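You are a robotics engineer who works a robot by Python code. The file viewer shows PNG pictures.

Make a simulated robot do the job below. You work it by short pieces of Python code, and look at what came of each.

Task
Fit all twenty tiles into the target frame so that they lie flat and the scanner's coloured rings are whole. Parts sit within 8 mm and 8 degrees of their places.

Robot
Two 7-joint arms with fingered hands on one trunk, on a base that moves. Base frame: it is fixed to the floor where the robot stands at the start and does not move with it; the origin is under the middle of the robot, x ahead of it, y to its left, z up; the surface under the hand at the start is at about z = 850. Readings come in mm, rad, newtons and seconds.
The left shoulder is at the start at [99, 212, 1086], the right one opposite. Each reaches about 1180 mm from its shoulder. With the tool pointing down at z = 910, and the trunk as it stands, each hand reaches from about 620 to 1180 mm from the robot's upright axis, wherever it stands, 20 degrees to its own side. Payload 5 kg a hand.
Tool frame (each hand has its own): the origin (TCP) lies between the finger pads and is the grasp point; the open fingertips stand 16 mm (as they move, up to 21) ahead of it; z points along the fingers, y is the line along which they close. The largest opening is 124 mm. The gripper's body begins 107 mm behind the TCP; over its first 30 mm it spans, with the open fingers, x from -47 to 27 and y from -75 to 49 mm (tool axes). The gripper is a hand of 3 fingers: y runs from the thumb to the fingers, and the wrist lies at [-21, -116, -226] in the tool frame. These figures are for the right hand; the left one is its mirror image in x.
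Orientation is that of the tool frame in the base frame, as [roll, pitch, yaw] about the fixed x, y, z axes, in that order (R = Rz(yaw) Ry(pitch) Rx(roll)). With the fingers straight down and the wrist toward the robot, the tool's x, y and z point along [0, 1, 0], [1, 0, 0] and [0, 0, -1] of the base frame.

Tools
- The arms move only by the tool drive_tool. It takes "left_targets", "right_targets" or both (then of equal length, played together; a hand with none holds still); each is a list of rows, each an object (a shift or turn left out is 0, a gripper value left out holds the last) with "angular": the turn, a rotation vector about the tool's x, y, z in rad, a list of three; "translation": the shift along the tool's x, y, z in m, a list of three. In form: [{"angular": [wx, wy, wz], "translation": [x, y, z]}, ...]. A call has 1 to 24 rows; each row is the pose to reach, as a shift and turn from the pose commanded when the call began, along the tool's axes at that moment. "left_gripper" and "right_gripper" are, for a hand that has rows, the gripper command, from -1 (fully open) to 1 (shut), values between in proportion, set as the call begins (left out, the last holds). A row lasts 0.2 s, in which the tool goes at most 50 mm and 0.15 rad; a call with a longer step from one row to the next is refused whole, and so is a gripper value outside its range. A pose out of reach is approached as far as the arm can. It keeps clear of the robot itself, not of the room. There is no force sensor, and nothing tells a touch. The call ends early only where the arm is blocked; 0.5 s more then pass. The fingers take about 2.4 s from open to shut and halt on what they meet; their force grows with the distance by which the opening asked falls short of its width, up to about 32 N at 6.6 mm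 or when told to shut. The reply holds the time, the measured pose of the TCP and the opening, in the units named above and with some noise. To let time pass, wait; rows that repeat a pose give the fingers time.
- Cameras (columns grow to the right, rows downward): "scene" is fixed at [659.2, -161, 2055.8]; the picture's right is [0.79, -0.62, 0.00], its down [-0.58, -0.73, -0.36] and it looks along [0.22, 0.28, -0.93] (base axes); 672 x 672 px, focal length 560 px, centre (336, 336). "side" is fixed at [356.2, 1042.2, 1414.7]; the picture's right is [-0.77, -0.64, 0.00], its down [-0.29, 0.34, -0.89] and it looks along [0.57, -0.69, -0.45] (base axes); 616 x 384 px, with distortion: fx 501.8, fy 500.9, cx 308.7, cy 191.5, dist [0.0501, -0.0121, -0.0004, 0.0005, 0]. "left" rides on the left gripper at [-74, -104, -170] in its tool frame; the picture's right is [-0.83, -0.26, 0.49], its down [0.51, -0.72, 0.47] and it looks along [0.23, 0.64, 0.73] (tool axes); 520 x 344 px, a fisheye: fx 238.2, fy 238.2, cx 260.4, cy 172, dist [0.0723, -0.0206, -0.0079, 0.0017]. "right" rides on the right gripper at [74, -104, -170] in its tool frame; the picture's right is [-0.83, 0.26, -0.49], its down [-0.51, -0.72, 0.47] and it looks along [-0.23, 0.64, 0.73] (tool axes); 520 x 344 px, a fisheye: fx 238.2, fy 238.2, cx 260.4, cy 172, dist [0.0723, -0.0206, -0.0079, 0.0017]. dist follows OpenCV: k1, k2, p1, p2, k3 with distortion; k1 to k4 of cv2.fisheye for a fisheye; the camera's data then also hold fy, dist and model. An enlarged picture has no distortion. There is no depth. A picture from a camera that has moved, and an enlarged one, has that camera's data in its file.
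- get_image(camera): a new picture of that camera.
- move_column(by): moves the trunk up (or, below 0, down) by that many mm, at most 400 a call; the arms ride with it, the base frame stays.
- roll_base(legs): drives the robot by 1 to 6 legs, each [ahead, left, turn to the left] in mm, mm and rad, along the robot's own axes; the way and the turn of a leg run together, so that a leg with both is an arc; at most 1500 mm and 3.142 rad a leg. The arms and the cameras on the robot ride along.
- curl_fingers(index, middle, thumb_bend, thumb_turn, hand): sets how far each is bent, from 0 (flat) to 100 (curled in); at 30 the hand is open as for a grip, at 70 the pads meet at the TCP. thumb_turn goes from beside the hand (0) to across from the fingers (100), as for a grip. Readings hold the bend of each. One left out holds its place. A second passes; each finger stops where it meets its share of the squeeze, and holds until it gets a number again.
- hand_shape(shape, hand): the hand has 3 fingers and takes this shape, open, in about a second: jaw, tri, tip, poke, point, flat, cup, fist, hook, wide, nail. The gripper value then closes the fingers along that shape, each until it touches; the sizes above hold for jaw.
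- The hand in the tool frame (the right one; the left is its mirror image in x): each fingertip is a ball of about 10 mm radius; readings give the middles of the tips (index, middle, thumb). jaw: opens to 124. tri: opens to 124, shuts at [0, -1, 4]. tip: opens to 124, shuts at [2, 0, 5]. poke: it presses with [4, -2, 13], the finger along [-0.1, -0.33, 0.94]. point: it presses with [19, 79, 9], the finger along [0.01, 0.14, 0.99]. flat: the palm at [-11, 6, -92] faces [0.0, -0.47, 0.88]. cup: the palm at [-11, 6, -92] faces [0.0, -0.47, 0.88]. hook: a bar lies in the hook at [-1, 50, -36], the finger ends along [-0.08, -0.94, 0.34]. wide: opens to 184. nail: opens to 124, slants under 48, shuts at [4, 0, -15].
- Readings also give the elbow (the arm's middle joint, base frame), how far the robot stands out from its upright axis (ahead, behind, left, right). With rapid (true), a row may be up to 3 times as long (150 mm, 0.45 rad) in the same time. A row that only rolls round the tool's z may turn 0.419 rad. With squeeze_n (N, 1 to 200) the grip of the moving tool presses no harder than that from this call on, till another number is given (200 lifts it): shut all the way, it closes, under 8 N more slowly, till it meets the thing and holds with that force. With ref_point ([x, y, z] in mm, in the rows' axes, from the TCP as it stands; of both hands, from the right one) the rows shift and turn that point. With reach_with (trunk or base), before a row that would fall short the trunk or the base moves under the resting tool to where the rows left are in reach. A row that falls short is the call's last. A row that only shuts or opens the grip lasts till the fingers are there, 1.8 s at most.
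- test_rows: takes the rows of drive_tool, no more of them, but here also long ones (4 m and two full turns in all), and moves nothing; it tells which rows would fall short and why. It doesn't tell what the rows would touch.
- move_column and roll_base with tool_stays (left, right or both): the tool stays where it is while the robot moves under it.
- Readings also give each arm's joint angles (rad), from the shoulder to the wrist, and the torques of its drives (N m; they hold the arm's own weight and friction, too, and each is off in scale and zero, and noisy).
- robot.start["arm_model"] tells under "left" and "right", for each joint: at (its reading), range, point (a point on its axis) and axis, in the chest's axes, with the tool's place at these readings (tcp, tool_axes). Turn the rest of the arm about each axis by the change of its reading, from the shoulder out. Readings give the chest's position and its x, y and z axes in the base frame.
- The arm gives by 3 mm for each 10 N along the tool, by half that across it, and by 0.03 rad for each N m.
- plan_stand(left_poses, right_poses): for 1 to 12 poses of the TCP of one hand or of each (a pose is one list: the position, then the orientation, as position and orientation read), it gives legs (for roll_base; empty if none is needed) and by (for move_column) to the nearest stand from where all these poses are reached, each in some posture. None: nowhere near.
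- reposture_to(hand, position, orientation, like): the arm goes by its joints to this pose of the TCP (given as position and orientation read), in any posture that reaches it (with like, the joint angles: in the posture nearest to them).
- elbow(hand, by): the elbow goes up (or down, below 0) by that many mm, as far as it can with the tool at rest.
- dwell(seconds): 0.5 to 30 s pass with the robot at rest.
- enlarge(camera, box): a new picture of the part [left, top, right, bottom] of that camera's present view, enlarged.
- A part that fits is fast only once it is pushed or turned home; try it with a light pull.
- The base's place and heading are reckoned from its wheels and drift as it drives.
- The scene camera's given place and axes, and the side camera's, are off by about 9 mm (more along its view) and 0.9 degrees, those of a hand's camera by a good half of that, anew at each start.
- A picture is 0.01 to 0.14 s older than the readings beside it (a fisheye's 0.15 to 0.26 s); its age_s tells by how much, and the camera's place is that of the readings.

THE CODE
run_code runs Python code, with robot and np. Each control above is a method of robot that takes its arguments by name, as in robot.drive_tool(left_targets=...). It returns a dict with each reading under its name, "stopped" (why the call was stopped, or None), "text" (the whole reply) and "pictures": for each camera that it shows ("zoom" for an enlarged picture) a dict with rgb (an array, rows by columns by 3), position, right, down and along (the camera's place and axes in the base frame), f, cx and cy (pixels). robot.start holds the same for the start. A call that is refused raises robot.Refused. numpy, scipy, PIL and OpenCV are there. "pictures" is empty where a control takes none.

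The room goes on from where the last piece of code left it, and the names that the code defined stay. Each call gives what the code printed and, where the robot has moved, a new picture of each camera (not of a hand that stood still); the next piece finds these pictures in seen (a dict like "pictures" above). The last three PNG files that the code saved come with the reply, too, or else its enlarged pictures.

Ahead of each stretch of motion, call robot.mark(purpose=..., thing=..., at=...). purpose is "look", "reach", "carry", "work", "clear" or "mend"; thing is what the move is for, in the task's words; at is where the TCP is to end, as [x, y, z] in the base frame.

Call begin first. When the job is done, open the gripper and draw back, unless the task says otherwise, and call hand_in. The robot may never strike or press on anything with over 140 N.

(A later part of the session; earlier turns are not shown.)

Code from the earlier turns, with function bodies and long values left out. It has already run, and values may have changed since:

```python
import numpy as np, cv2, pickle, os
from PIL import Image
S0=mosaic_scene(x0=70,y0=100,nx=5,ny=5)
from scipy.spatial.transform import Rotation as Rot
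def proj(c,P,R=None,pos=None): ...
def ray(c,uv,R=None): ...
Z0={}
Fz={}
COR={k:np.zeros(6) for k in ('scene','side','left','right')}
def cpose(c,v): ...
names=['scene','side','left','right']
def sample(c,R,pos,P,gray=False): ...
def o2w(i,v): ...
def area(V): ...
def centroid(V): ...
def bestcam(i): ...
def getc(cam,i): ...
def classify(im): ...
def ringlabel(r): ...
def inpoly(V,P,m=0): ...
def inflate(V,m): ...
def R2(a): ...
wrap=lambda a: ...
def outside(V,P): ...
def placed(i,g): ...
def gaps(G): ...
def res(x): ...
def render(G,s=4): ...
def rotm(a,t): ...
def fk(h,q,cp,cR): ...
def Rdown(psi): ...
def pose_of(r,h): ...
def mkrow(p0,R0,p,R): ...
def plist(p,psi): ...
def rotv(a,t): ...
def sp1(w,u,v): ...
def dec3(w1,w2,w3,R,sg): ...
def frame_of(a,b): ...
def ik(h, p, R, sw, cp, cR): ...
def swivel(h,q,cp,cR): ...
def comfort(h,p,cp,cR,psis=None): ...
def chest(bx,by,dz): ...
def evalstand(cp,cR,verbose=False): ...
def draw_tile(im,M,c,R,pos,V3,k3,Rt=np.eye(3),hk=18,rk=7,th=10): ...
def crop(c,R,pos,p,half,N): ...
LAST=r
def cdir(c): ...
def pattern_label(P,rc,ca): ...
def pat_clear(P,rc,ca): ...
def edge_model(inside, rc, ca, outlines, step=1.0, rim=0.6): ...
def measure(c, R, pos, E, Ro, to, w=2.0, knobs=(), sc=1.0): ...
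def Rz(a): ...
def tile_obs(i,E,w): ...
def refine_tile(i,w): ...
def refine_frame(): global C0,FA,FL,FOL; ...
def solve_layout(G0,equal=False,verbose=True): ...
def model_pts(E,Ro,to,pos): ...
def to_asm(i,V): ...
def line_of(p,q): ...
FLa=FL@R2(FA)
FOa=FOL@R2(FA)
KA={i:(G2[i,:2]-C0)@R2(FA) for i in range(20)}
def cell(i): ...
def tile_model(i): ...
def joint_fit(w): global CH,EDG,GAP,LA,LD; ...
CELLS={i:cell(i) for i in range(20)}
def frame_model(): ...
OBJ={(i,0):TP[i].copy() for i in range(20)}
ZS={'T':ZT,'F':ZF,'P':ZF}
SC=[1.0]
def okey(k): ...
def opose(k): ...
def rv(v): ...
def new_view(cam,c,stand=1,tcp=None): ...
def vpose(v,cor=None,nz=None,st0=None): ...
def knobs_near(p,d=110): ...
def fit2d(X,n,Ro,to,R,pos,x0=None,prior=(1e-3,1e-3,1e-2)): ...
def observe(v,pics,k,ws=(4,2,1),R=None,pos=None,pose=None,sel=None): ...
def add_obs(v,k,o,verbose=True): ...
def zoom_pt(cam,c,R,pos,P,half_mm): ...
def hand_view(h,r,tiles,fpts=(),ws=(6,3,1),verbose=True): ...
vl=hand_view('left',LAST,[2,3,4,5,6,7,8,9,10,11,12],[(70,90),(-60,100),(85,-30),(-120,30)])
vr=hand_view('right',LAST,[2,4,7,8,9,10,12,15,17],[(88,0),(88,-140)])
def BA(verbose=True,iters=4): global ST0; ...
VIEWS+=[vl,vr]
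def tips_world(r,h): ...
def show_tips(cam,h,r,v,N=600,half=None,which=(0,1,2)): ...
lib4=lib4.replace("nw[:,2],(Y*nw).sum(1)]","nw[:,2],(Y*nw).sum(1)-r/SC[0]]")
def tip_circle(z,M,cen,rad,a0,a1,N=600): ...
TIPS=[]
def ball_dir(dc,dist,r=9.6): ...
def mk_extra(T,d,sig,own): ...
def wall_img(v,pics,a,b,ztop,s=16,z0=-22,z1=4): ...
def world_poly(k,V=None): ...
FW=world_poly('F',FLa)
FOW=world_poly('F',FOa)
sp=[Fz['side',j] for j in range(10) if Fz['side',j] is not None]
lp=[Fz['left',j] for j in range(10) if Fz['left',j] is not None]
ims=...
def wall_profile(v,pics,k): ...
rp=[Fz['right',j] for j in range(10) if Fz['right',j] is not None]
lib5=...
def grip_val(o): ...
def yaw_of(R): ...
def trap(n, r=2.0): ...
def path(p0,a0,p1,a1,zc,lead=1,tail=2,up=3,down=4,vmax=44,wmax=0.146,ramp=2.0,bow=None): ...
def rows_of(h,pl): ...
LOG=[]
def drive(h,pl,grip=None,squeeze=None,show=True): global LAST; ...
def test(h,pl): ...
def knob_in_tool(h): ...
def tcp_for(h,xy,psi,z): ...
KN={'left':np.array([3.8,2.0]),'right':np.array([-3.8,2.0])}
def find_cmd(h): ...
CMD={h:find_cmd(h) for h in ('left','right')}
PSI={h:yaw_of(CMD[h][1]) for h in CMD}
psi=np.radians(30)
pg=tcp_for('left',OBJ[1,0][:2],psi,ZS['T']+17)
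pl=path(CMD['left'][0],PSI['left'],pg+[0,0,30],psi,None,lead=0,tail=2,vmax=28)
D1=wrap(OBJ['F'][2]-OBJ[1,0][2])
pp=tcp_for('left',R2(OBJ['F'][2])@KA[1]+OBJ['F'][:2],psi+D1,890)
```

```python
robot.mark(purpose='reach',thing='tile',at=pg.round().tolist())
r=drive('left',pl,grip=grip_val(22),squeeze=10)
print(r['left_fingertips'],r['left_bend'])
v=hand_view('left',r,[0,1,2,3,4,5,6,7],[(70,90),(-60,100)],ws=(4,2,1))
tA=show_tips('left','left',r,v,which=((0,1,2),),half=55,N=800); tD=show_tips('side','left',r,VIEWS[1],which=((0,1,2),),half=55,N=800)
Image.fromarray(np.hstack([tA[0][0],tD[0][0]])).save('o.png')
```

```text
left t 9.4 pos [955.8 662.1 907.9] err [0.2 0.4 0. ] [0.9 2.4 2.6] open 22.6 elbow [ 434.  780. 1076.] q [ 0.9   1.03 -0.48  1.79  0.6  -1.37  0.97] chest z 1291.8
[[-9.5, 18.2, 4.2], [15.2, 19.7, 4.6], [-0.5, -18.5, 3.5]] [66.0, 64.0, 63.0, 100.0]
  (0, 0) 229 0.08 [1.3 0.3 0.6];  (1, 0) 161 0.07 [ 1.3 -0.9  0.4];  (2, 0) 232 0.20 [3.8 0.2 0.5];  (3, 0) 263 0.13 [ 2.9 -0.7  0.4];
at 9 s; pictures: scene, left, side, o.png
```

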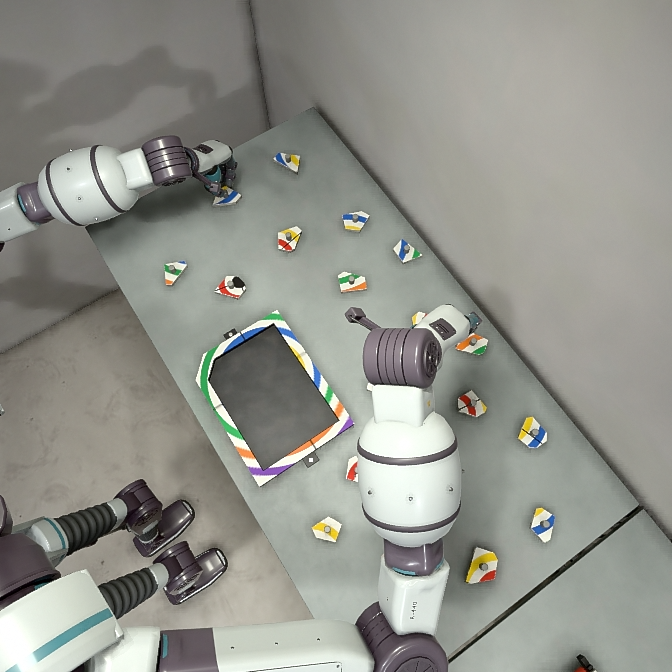

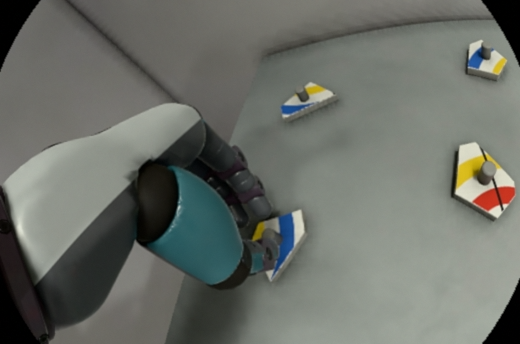

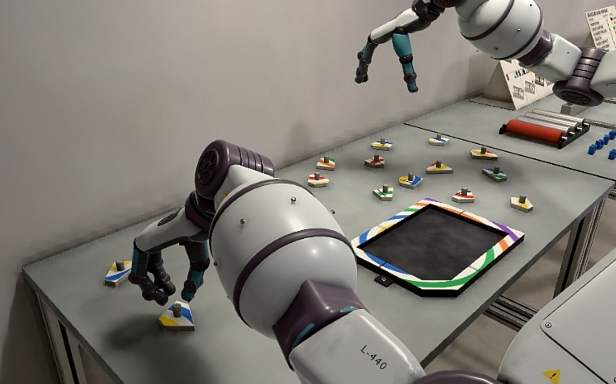

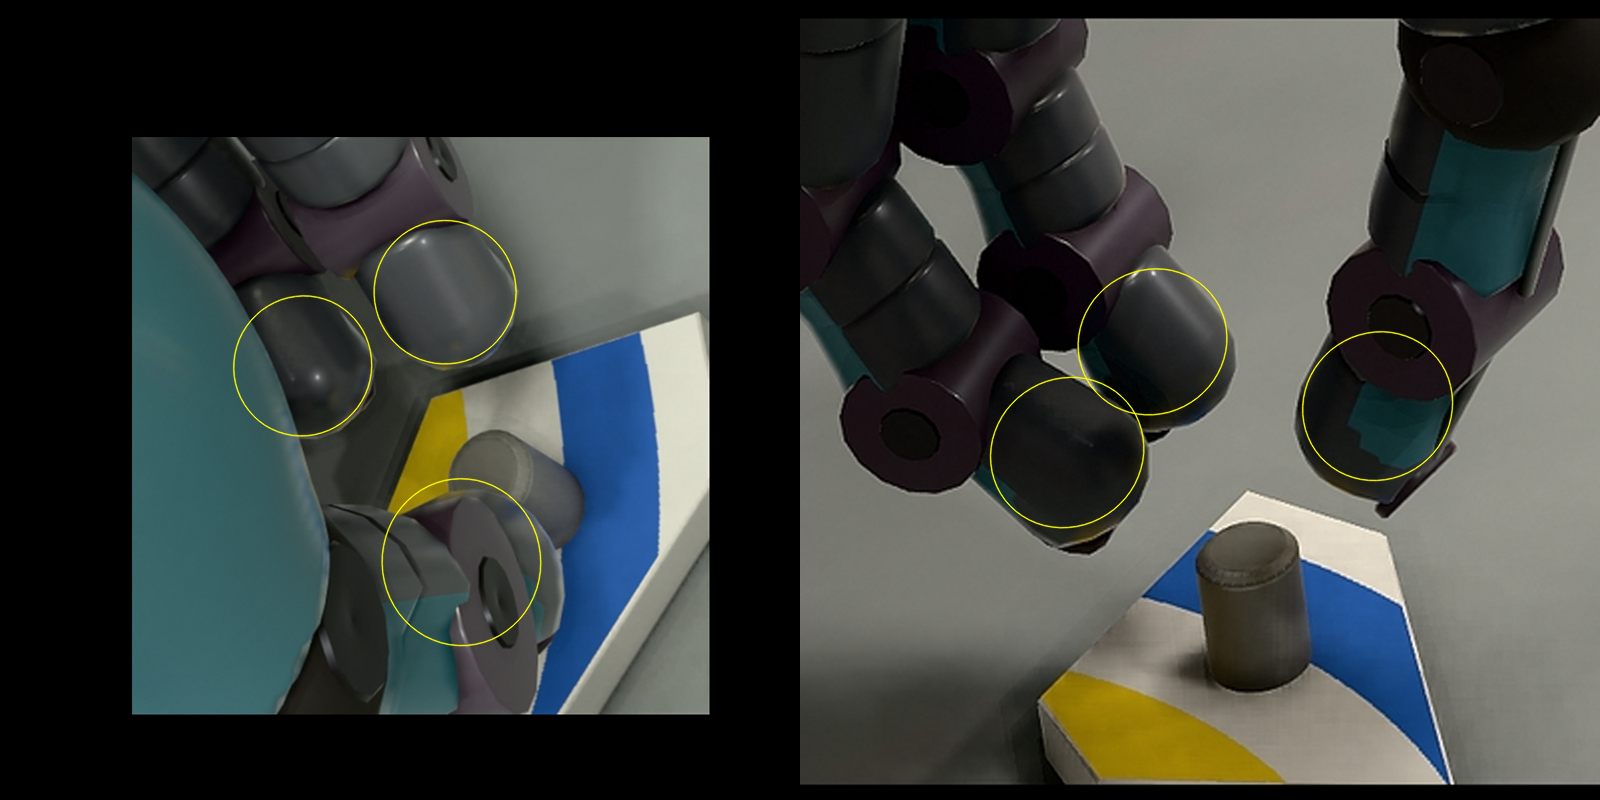

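```python
VIEWS.append(v); BA(); print((v['nz']*[1e3,1e3,1e3,1,1,1]).round(1))
def hand_pose(v):
    p,R=pose_of(v['read'],v['cam']); return p+v['nz'][3:],rv(v['nz'][:3])@R
ph,Rh=hand_pose(v); print(ph,(opose((1,0))[1]-ph)@Rh)
T=np.array(r['left_fingertips'])@Rh.T+ph
views3=[]
ims=[]
for cam,vv in (('side',VIEWS[1]),('scene',VIEWS[0]),('left',v)):
    c=robot.get_image(camera=cam)['pictures'][cam]; R,pos=vpose(vv); cen=ph+Rh@[0,8,-3]; z=zoom_pt(cam,c,R,pos,cen,62)
    im,M=crop(z,R,pos,cen,60,900); im=(255*(im/255.)**.6).astype(np.uint8); views3.append((z,R,pos,M))
    for t in T:
        q=np.r_[proj(z,t,R,pos)-.5,1]@M.T; cv2.drawMarker(im,(int(round(q[0])),int(round(q[1]))),(255,255,0),0,12)
    ims.append(im)
Image.fromarray(np.hstack(ims[:2])).save('o.png'); Image.fromarray(ims[2]).save('o2.png')
for z,R,pos,M in views3: print(((ph-pos)/np.linalg.norm(ph-pos)@Rh).round(2))
```

```text
BA rms 0.149 Z {'T': np.float64(860.38), 'F': np.float64(866.38), 'P': np.float64(866.38)} sdZ 0.76 sc 1.0037 F [760.26 215.23] -4.86 [0.56 0.5 ]
  scene [-0.64 -0.02  0.46] [ -0.2 -11.   -8.6] [1.1 0.6 1.2]
  side [ 0.41  0.33 -0.35] [-7.7 -6.5  9.9] [1.  0.5 1. ]
  left [0.14 0.18 0.37] [-1.5 -3.8 10.3] [0.3 0.3 0.7]
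  right [-0.26 -0.1  -0.41] [4.8 6.5 3.5] [0.4 0.3 0.8]
  st0 [-0.063  0.679 -0.   ]
[ 1.8 -0.2 -4.1 -0.7  0.2  0.1]
[955.14516775 662.32176824 907.9518112 ] [ 2.53853044  2.85336137 47.57630234]
[-0.72  0.37  0.59]
[0.39 0.46 0.8 ]
[0.36 0.46 0.81]
at 9 s; pictures: o.png, o2.png
```

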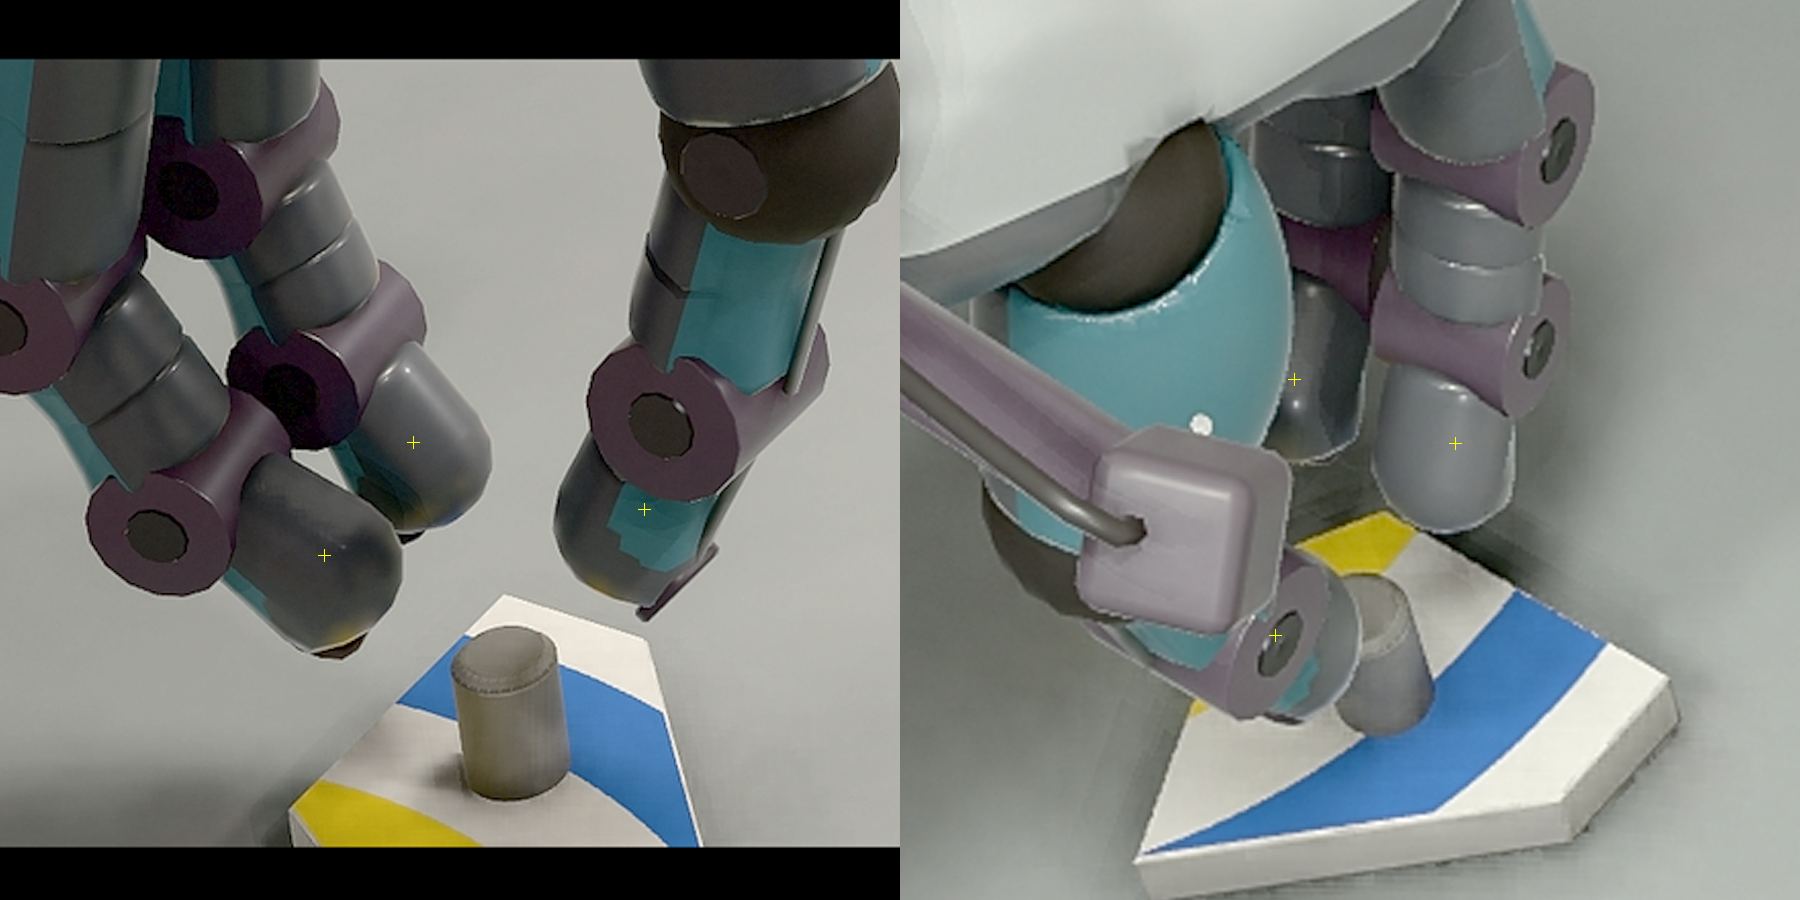

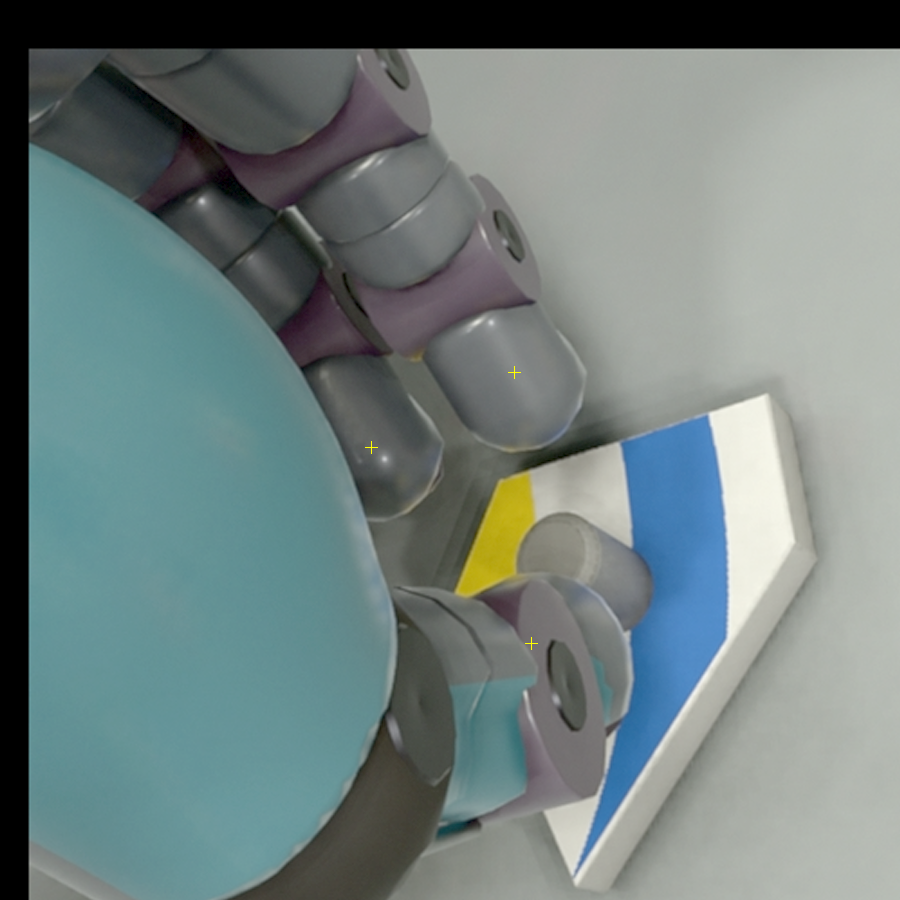

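```python
specs=[('side',0,1,(330,580),72,-30,60),('side',0,0,(420,458),72,-30,70),('side',0,2,(628,525),72,105,200),('scene',1,0,(543,463),70,10,110),('left',2,0,(517,383),68,-15,130),('left',2,1,(377,452),68,-15,30)]
ims=[];TIP2=[]
for nm,j,f,cen,rad,a0,a1 in specs:
    z,R,pos,M=views3[j]; dc,im=tip_circle(z,M,cen,rad,a0,a1,900); im=(255*(im/255.)**.6).astype(np.uint8)
    ims.append(im[cen[1]-150:cen[1]+150,cen[0]-150:cen[0]+150]); d=ball_dir(dc,np.linalg.norm(T[f]-pos)); dw=d@R
    q=pos+dw*np.dot(T[f]-pos,dw); print(nm,f,'offset in tool axes',((q-T[f])@Rh).round(2),'view',(dw@Rh).round(2)); TIP2.append((nm,f,d))
Image.fromarray(np.hstack(ims)).save('o.png')
def tri(pts):
    A=np.zeros((3,3));b=np.zeros(3)
    for j,uv in pts:
        z,R,pos,M=views3[j]; u=cv2.invertAffineTransform(M)@np.r_[uv,1]+.5; d=ray(z,u,R); d/=np.linalg.norm(d); Pm=np.eye(3)-np.outer(d,d); A+=Pm;b+=Pm@pos
    return (np.linalg.solve(A,b)-ph)@Rh
def on_x(j,uv,x):
    z,R,pos,M=views3[j]; u=cv2.invertAffineTransform(M)@np.r_[uv,1]+.5; d=ray(z,u,R)@Rh; o=(pos-ph)@Rh; return (o+d*(x-o[0])/d[0]).round(1)
print('middle DIP',on_x(0,(157,537),15.2+12),'index DIP',on_x(0,(290,395),-9.5+12),on_x(1,(638,350),-9.5-12),on_x(2,(509,236),-9.5-12))
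print('thumb IP',on_x(0,(660,427),12.5),on_x(1,(378,643),-13.5),on_x(2,(567,683),-13.5))
print('nails',on_x(0,(335,659),15.2+2),on_x(0,(645,620),3),on_x(0,(715,548),-6))
```

```text
side 1 offset in tool axes [ 1.02 -0.56  1.58] view [-0.7   0.39  0.59]
side 0 offset in tool axes [ 1.12 -1.01  2.04] view [-0.72  0.38  0.58]
side 2 offset in tool axes [1.68 1.69 1.03] view [-0.72  0.35  0.6 ]
scene 0 offset in tool axes [ 1.59 -2.92  0.95] view [0.38 0.46 0.8 ]
left 0 offset in tool axes [ 0.41 -0.53  0.2 ] view [0.3  0.53 0.8 ]
left 1 offset in tool axes [-0.3   0.15  0.05] view [0.4  0.51 0.76]
middle DIP [27.2 36.1 -5.2] index DIP [  2.5  28.4 -10.9] [-21.5  25.5 -13. ] [-21.5  25.6 -13.2]
thumb IP [ 12.5 -28.4 -20.7] [-13.5 -33.4 -21.8] [-13.5 -35.1 -20.7]
nails [17.2 19.2 20.1] [  3.  -18.5  19.3] [ -6.  -25.4  13.2]
at 9 s; pictures: o.png
```

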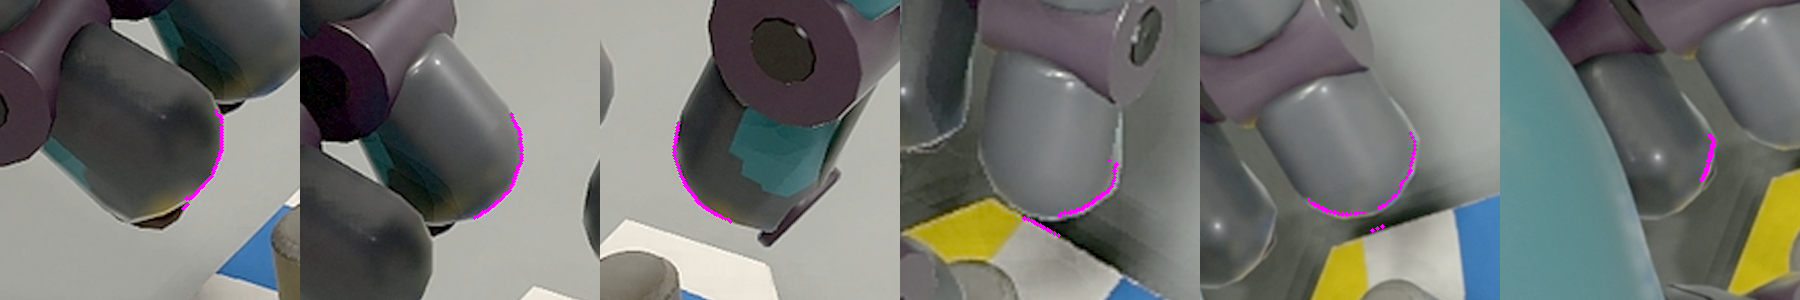

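```python
lib4=lib4.replace("al('st0',3); al('sc',1)","al('st0',3); al('sc',1); al('dt',1)").replace("        for c in names: prior(ix['c',c],COR[c],SIG[c])","""        for cam,vh,T,ax,d,sig in GX:
            j=[id(u) for u in VIEWS].index(id(vh)); e1=np.cross(d,[0,1,0]); e1/=np.linalg.norm(e1); e2=np.cross(d,e1)
            def f(x):
                R,pos=vpose(vh if cam==vh['cam'] else VIEWS[names.index(cam)],x[:6],x[6:12]); Tw=rv(x[6:9])@(T+x[12]*ax-vh['tcp'])+vh['tcp']+x[9:12]; q=R@(Tw-pos); return np.array([q@e1,q@e2])/sig
            x0=np.r_[COR[cam],vh['nz'],DT[0]]; r=f(x0); acc(np.r_[ix['c',cam],ix['v',j],ix['dt']],np.stack([(f(x0+1e-5*e)-r)/1e-5 for e in np.eye(13)],1),r,1/(1+(r/2.5)**2))
            if it==iters-1 and verbose: print(cam,(r*sig).round(1),end=';')
        prior(ix['dt'],DT[0],2)
        for c in names: prior(ix['c',c],COR[c],SIG[c])""").replace("SC[0]+=d[ix['sc']][0]","SC[0]+=d[ix['sc']][0]; DT[0]+=d[ix['dt']][0]")
exec(lib4); DT=[0.]; GX=[]
for u in VIEWS: u['extra']=[]
def unit(a): a=np.asarray(a,float); return a/np.linalg.norm(a)
for nm,h,f,dc in TIPS:
    if nm=='side': f=1-f
    vh={'left':vl,'right':vr}[h]; R,pos=vpose({'left':vl,'right':vr,'side':VIEWS[1]}[nm]); T_=tips_world(vh['read'],h)[f]
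    GX.append((nm,vh,T_,pose_of(vh['read'],h)[1]@unit([[0,-.1,1],[0,-.55,.83]][f]),ball_dir(dc,np.linalg.norm(T_-pos)),.4))
for nm,f,d in TIP2[:5]:
    GX.append((nm,v,tips_world(v['read'],'left')[f],pose_of(v['read'],'left')[1]@unit([[0,-9,16],[0,-17,10],[0,13,24]][f]),d,.5 if nm!='left' else 1.))
BA(iters=6); print(DT,[(u['nz']*[1e3,1e3,1e3,1,1,1]).round(1) for u in VIEWS[2:]])
ph,Rh=hand_pose(v); print(ph,(opose((1,0))[1]-ph)@Rh)
for j,(cam,vv) in enumerate((('side',VIEWS[1]),('scene',VIEWS[0]),('left',v))): views3[j]=(views3[j][0],)+vpose(vv)+(views3[j][3],)
print('middle DIP',on_x(0,(157,537),15.2+12),'index DIP',on_x(0,(290,395),-9.5+12),on_x(1,(638,350),-9.5-12),on_x(2,(509,236),-9.5-12))
print('thumb IP',on_x(0,(660,427),12.5),on_x(1,(378,643),-13.5),on_x(2,(567,683),-13.5))
print('nails',on_x(0,(335,659),15.2+2),on_x(0,(645,620),3),on_x(0,(715,548),-6))
```

```text
left [ 0.1 -0.9];left [-0.4 -0.1];right [-0.2 -0.2];right [0.3 0.1];side [ 0.1 -0.3];side [ 0.7 -0.3];side [-0.3  1.6];side [0.5 1.9];side [-1.4  1.1];scene [-2.1  2. ];left [-0.1  0.2];BA rms 0.150 Z {'T': np.float64(859.87), 'F': np.float64(865.86), 'P': np.float64(865.86)} sdZ 0.68 sc 1.0027 F [760.12 215.31] -4.88 [0.56 0.51]
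  scene [-0.64 -0.02  0.48] [ -0.6 -10.6  -7. ] [1.  0.6 1.3]
  side [ 0.41  0.36 -0.34] [-7.8 -5.9 11.1] [1.  0.6 1. ]
  left [0.15 0.19 0.37] [-1.  -3.5 10.8] [0.4 0.5 0.4]
  right [-0.27 -0.09 -0.39] [4.1 7.3 3.9] [0.5 0.5 0.7]
  st0 [ 0.194  0.977 -0.   ]
[np.float64(1.0478893133050446)] [array([ 0.2,  1. ,  0.8,  0.2, -0.1,  0. ]), array([ 1.5, -1. , -0.6, -0.2,  0.1,  0.5]), array([-1.2,  0.1,  2.9,  0.3,  0.1, -0.2]), array([-1.5,  1.1,  0.9,  0.3, -0.4, -0.4]), array([ 1.6, -0.7, -4.5, -0.8,  0.2, -0. ])]
[954.96746602 662.27040945 907.88815348] [ 2.20823295  2.68035237 48.02889097]
middle DIP [27.2 35.7 -5. ] index DIP [  2.5  28.  -10.6] [-21.5  25.8 -11.7] [-21.5  26.1 -11.8]
thumb IP [ 12.5 -28.7 -20.5] [-13.5 -33.1 -20.5] [-13.5 -34.9 -19.5]
nails [17.2 18.9 20.2] [  3.  -18.8  19.5] [ -6.  -25.7  13.4]
at 9 s; pictures: none, as the robot has not moved
```

```python
r2=robot.dwell(seconds=0.5); LAST=r2
print(r2['left_position'],r2['left_orientation'],r['left_orientation'],r2['left_fingertips'],r2['left_opening'],r2['left_joint angles'],r['left_joint angles'])
v2=hand_view('left',r2,[0,1,2,3],ws=(4,2,1))
R,pos=vpose(v)
for i in (0,1,2,3):
    a=observe(v,v['pics'][i,0],(i,0),(2,1),R,pos); b=observe(v,v2['pics'][i,0],(i,0),(4,2,1),R,pos); print(i,a['d'].round(2),b['d'].round(2))
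```

```text
[955.8, 662.2, 907.9] [-3.14, -0.002, 2.099] [-3.14, -0.002, 2.097] [[-9.4, 20.6, 4.5], [15.2, 19.7, 4.6], [0.9, -20.7, 2.9]] 22.1 [0.902, 1.035, -0.482, 1.789, 0.6, -1.374, 0.972] [0.902, 1.035, -0.482, 1.789, 0.6, -1.372, 0.972]
  (0, 0) 229 0.08 [ 0.6 -1.1 -0.1];  (1, 0) 163 0.06 [ 0.8 -0.3 -0.2];  (2, 0) 232 0.21 [ 0.1 -1.2 -0.2];  (3, 0) 264 0.10 [ 0.2 -0.5 -0.2];
0 [-0.05 -0.02  0.06] [-0.24 -1.76 -0.46]
1 [-0.05 -0.02  0.  ] [ 0.   -0.08 -0.5 ]
2 [ 0.07 -0.01  0.01] [-2.35 -1.77 -0.53]
3 [ 0.02  0.05 -0.06] [-1.74 -0.36 -0.57]
at 10 s; pictures: scene, side, 206_zoom.png, 207_zoom.png, 208_zoom.png
```

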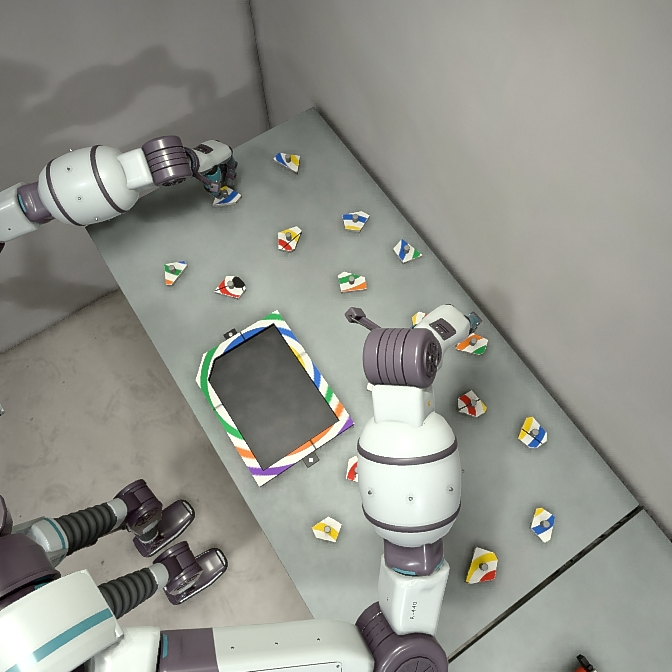

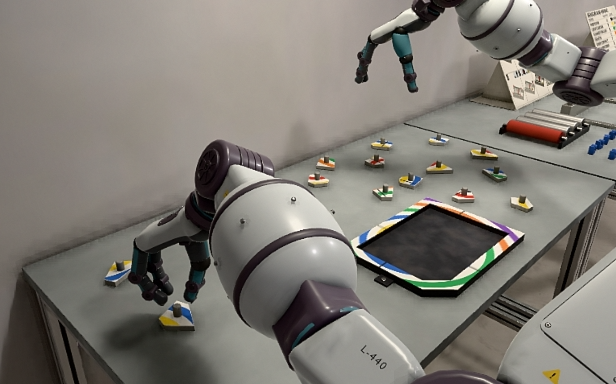

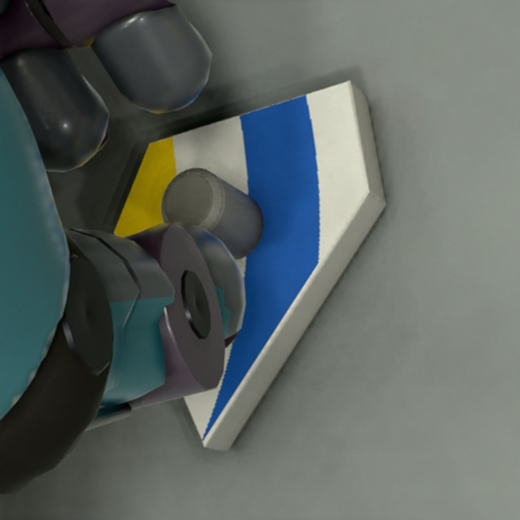

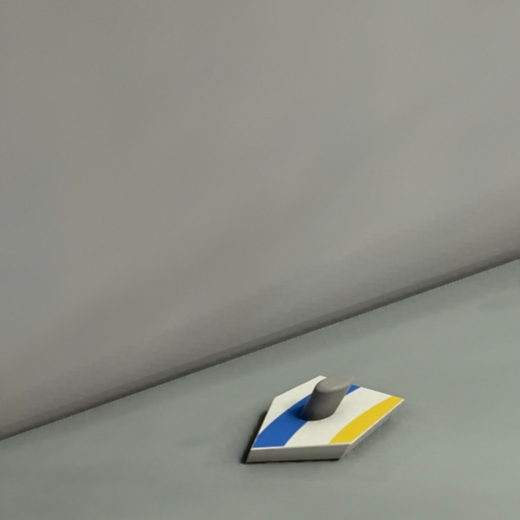

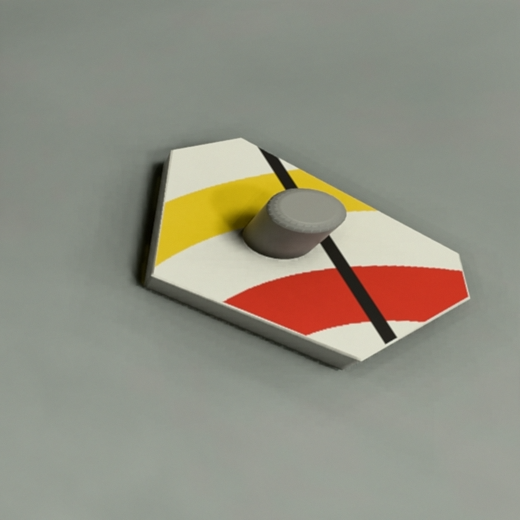

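```python
VIEWS[-1]=v2; v=v2; r=r2; GX=GX[:6]; BA(False)
ph,Rh=hand_pose(v); T=np.array(r['left_fingertips'])@Rh.T+ph; views3=[]
for cam,vv in (('side',VIEWS[1]),('scene',VIEWS[0]),('left',v)):
    c=robot.get_image(camera=cam)['pictures'][cam]; R,pos=vpose(vv); cen=ph+Rh@[0,8,-3]; z=zoom_pt(cam,c,R,pos,cen,62)
    im,M=crop(z,R,pos,cen,60,900); views3.append((z,R,pos,M))
ims=[];TIP2=[]
for nm,j,f,_,rad,a0,a1 in specs[:5]:
    z,R,pos,M=views3[j]; cen=(np.r_[proj(z,T[f],R,pos)-.5,1]@M.T+[0,5]).round().astype(int)
    if nm=='scene': a0,a1=10,85
    if nm=='left': a0,a1=-15,130
    dc,im=tip_circle(z,M,cen,rad,a0,a1,900); im=(255*(im/255.)**.6).astype(np.uint8)
    ims.append(im[cen[1]-150:cen[1]+150,cen[0]-150:cen[0]+150]); d=ball_dir(dc,np.linalg.norm(T[f]-pos)); dw=d@R
    q=pos+dw*np.dot(T[f]-pos,dw); print(nm,f,'offset in tool axes',((q-T[f])@Rh).round(2)); TIP2.append((nm,f,d))
Image.fromarray(np.hstack(ims)).save('o.png')
for nm,f,d in TIP2:
    GX.append((nm,v,tips_world(v['read'],'left')[f],pose_of(v['read'],'left')[1]@unit([[0,-9,16],[0,-17,10],[0,13,24]][f]),d,.5))
BA(iters=6); print(DT,[(u['nz']*[1e3,1e3,1e3,1,1,1]).round(1) for u in VIEWS[2:]])
ph,Rh=hand_pose(v); print(ph,(opose((1,0))[1]-ph)@Rh)
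```

```text
BA rms 0.149 Z {'T': np.float64(860.45), 'F': np.float64(866.45), 'P': np.float64(866.45)} sdZ 0.95 sc 1.0035 F [760.25 215.42] -4.91 [0.61 0.53]
side 1 offset in tool axes [1.18 0.24 1.24]
side 0 offset in tool axes [ 1.71 -0.06  2.13]
side 2 offset in tool axes [ 1.31 -0.46  1.86]
scene 0 offset in tool axes [ 0.08 -0.73  0.39]
left 0 offset in tool axes [ 0.03 -0.52  0.34]
left [-0.1 -0.6];left [-0.5 -0.2];right [-0.2 -0.1];right [ 0.3 -0.1];side [ 0.3 -0.4];side [ 0.3 -0.3];side [-0.2  1. ];side [-0.1  2.1];side [-0.1  1.7];scene [-0.2  0.7];left [0.4 0.4];BA rms 0.149 Z {'T': np.float64(861.4), 'F': np.float64(867.4), 'P': np.float64(867.4)} sdZ 0.62 sc 1.0026 F [760.42 215.49] -4.92 [0.52 0.5 ]
  scene [-0.64 -0.01  0.51] [ -0.7 -11.4  -8.1] [1.  0.6 1.2]
  side [ 0.41  0.39 -0.32] [-8.7 -7.3 10.8] [1.  0.5 1. ]
  left [0.08 0.14 0.27] [-1.8 -4.8 10.1] [0.4 0.4 0.4]
  right [-0.27 -0.1  -0.39] [4.9 6.3 3.1] [0.5 0.5 0.7]
  st0 [-1.090e-01  2.139e+00 -2.000e-03]
[np.float64(-0.48850881461274626)] [array([ 0.5,  0.9, -0.7, -0.1, -0.2,  0. ]), array([ 1.5, -1. ,  0.1,  0.1,  0.2,  0.5]), array([-0.9,  0.1, -0.1,  0.3,  0.2, -0.2]), array([-1.4,  1.1,  0.2,  0.1, -0.4, -0.4]), array([ 1.1, -0.9,  0.3, -0.6,  0. , -0.1])]
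[955.17745894 662.24050571 907.84413596] [ 2.06415123  3.03244565 46.44642396]
at 10 s; pictures: o.png
```

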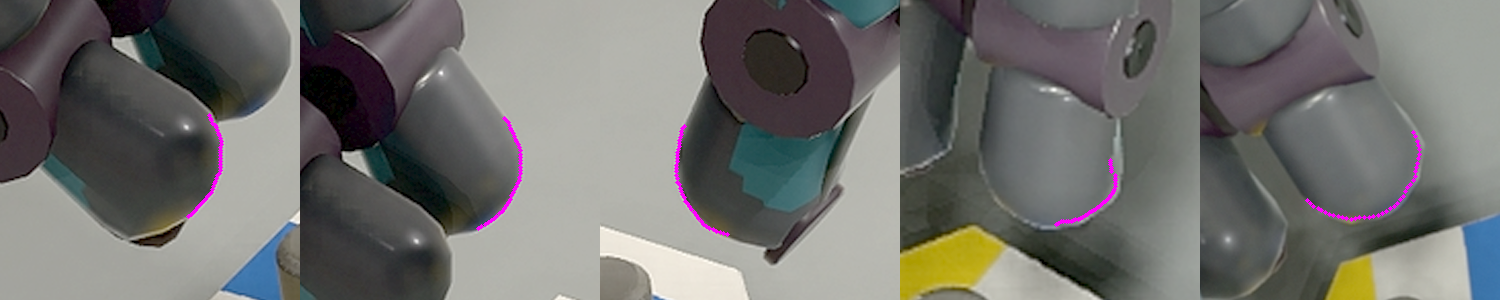

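```python
KN={'left':np.array([3.2,2.2]),'right':np.array([-3.4,2.2])}
dk=(opose((1,0))[1]-ph)@Rh; pg=CMD['left'][0]+Rh@np.r_[dk[:2]-KN['left'],0]; pg[2]=883.0
p0=CMD['left'][0]; pl=[(np.r_[p0[:2]+a*(pg-p0)[:2],p0[2]+b*(pg-p0)[2]],psi) for a,b in ((.6,.25),(1,.65),(1,.92),(1,1))]
r=drive('left',pl)
def look_fixed(h,r,cams=('side','scene'),half=50,N=800,off=(0,4,10)):
    p,R_=pose_of(r,h); cen=p+R_@off; ims=[]
    for cam in cams:
        c=robot.get_image(camera=cam)['pictures'][cam]; R,pos=vpose(VIEWS[names.index(cam)]) if cam in('side','scene') else cpose(c,COR[cam]); z=zoom_pt(cam,c,R,pos,cen,half*1.25)
        if z is None: continue
        im,M=crop(z,R,pos,cen,half,N); ims.append((255*(im/255.)**.75).astype(np.uint8))
    Image.fromarray(np.hstack(ims)).save('o.png')
look_fixed('left',r)
```

```text
left t 11.1 pos [957.3 661.4 883.3] err [0.4 0.3 0.3] [0.9 2.4 4.6] open 22.1 elbow [ 433.  776. 1060.] q [ 0.88  1.02 -0.49  1.77  0.57 -1.34  0.98] chest z 1291.8
at 11 s; pictures: scene, left, side, o.png
```

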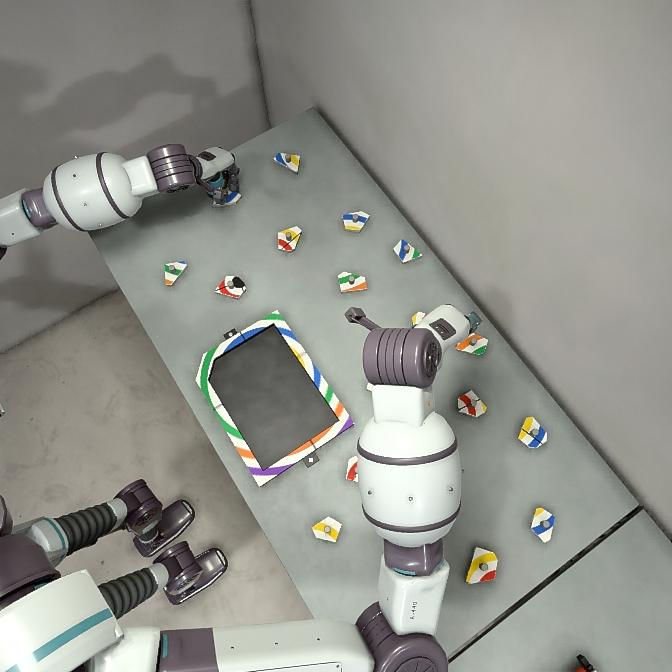

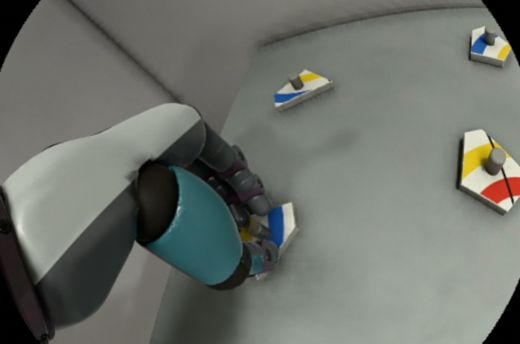

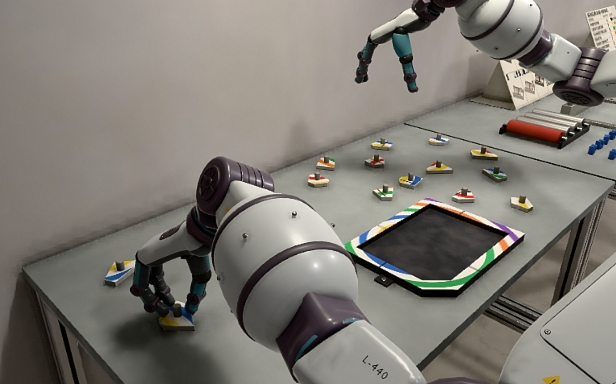

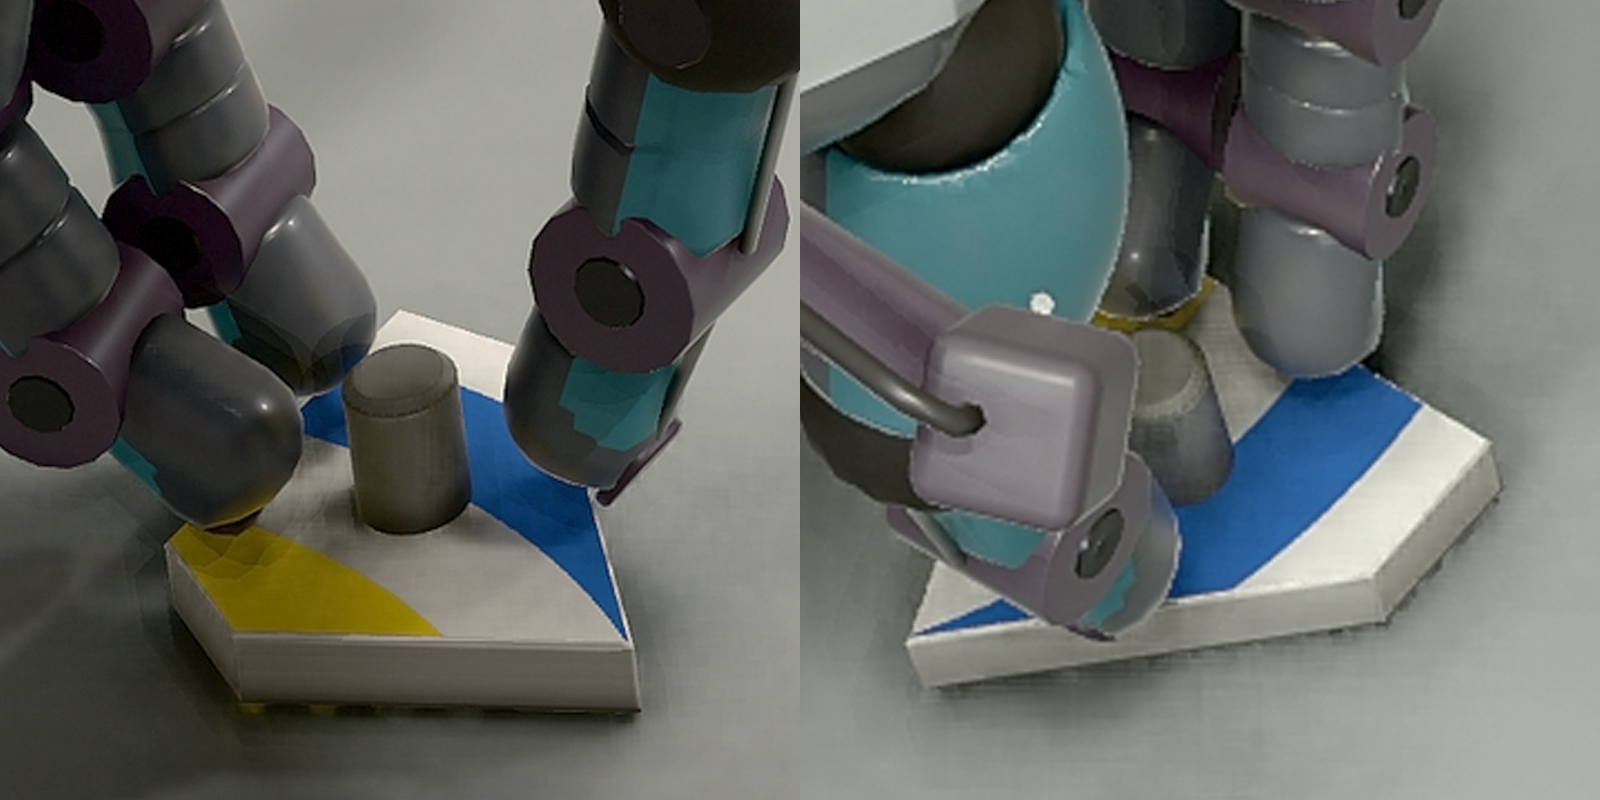

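```python
r=drive('left',[(CMD['left'][0],psi)],grip=1.0,squeeze=10)
print(r['left_fingertips'],r['left_bend'])
look_fixed('left',r,cams=('side','left'))
v3=hand_view('left',r,[0,1,2,3],ws=(4,2,1))
```

```text
left t 12.6 pos [957.3 661.3 883.4] err [0.4 0.2 0.4] [0.9 2.4 2.6] open 1.9 elbow [ 433.  776. 1060.] q [ 0.88  1.02 -0.49  1.77  0.57 -1.34  0.98] chest z 1291.8
[[-7.2, 9.0, 5.5], [16.7, 12.3, 5.0], [0.1, -11.4, 2.8]] [70.0, 68.0, 69.0, 100.0]
  (0, 0) 226 0.09 [1.7 0.3 0.2];  (1, 0) 132 0.11 [0.8 1.7 1.2];  (2, 0) 230 0.17 [ 2.  -0.8  0. ];  (3, 0) 235 0.16 [ 1.2 -0.2 -0. ];
at 13 s; pictures: scene, left, side, o.png
```

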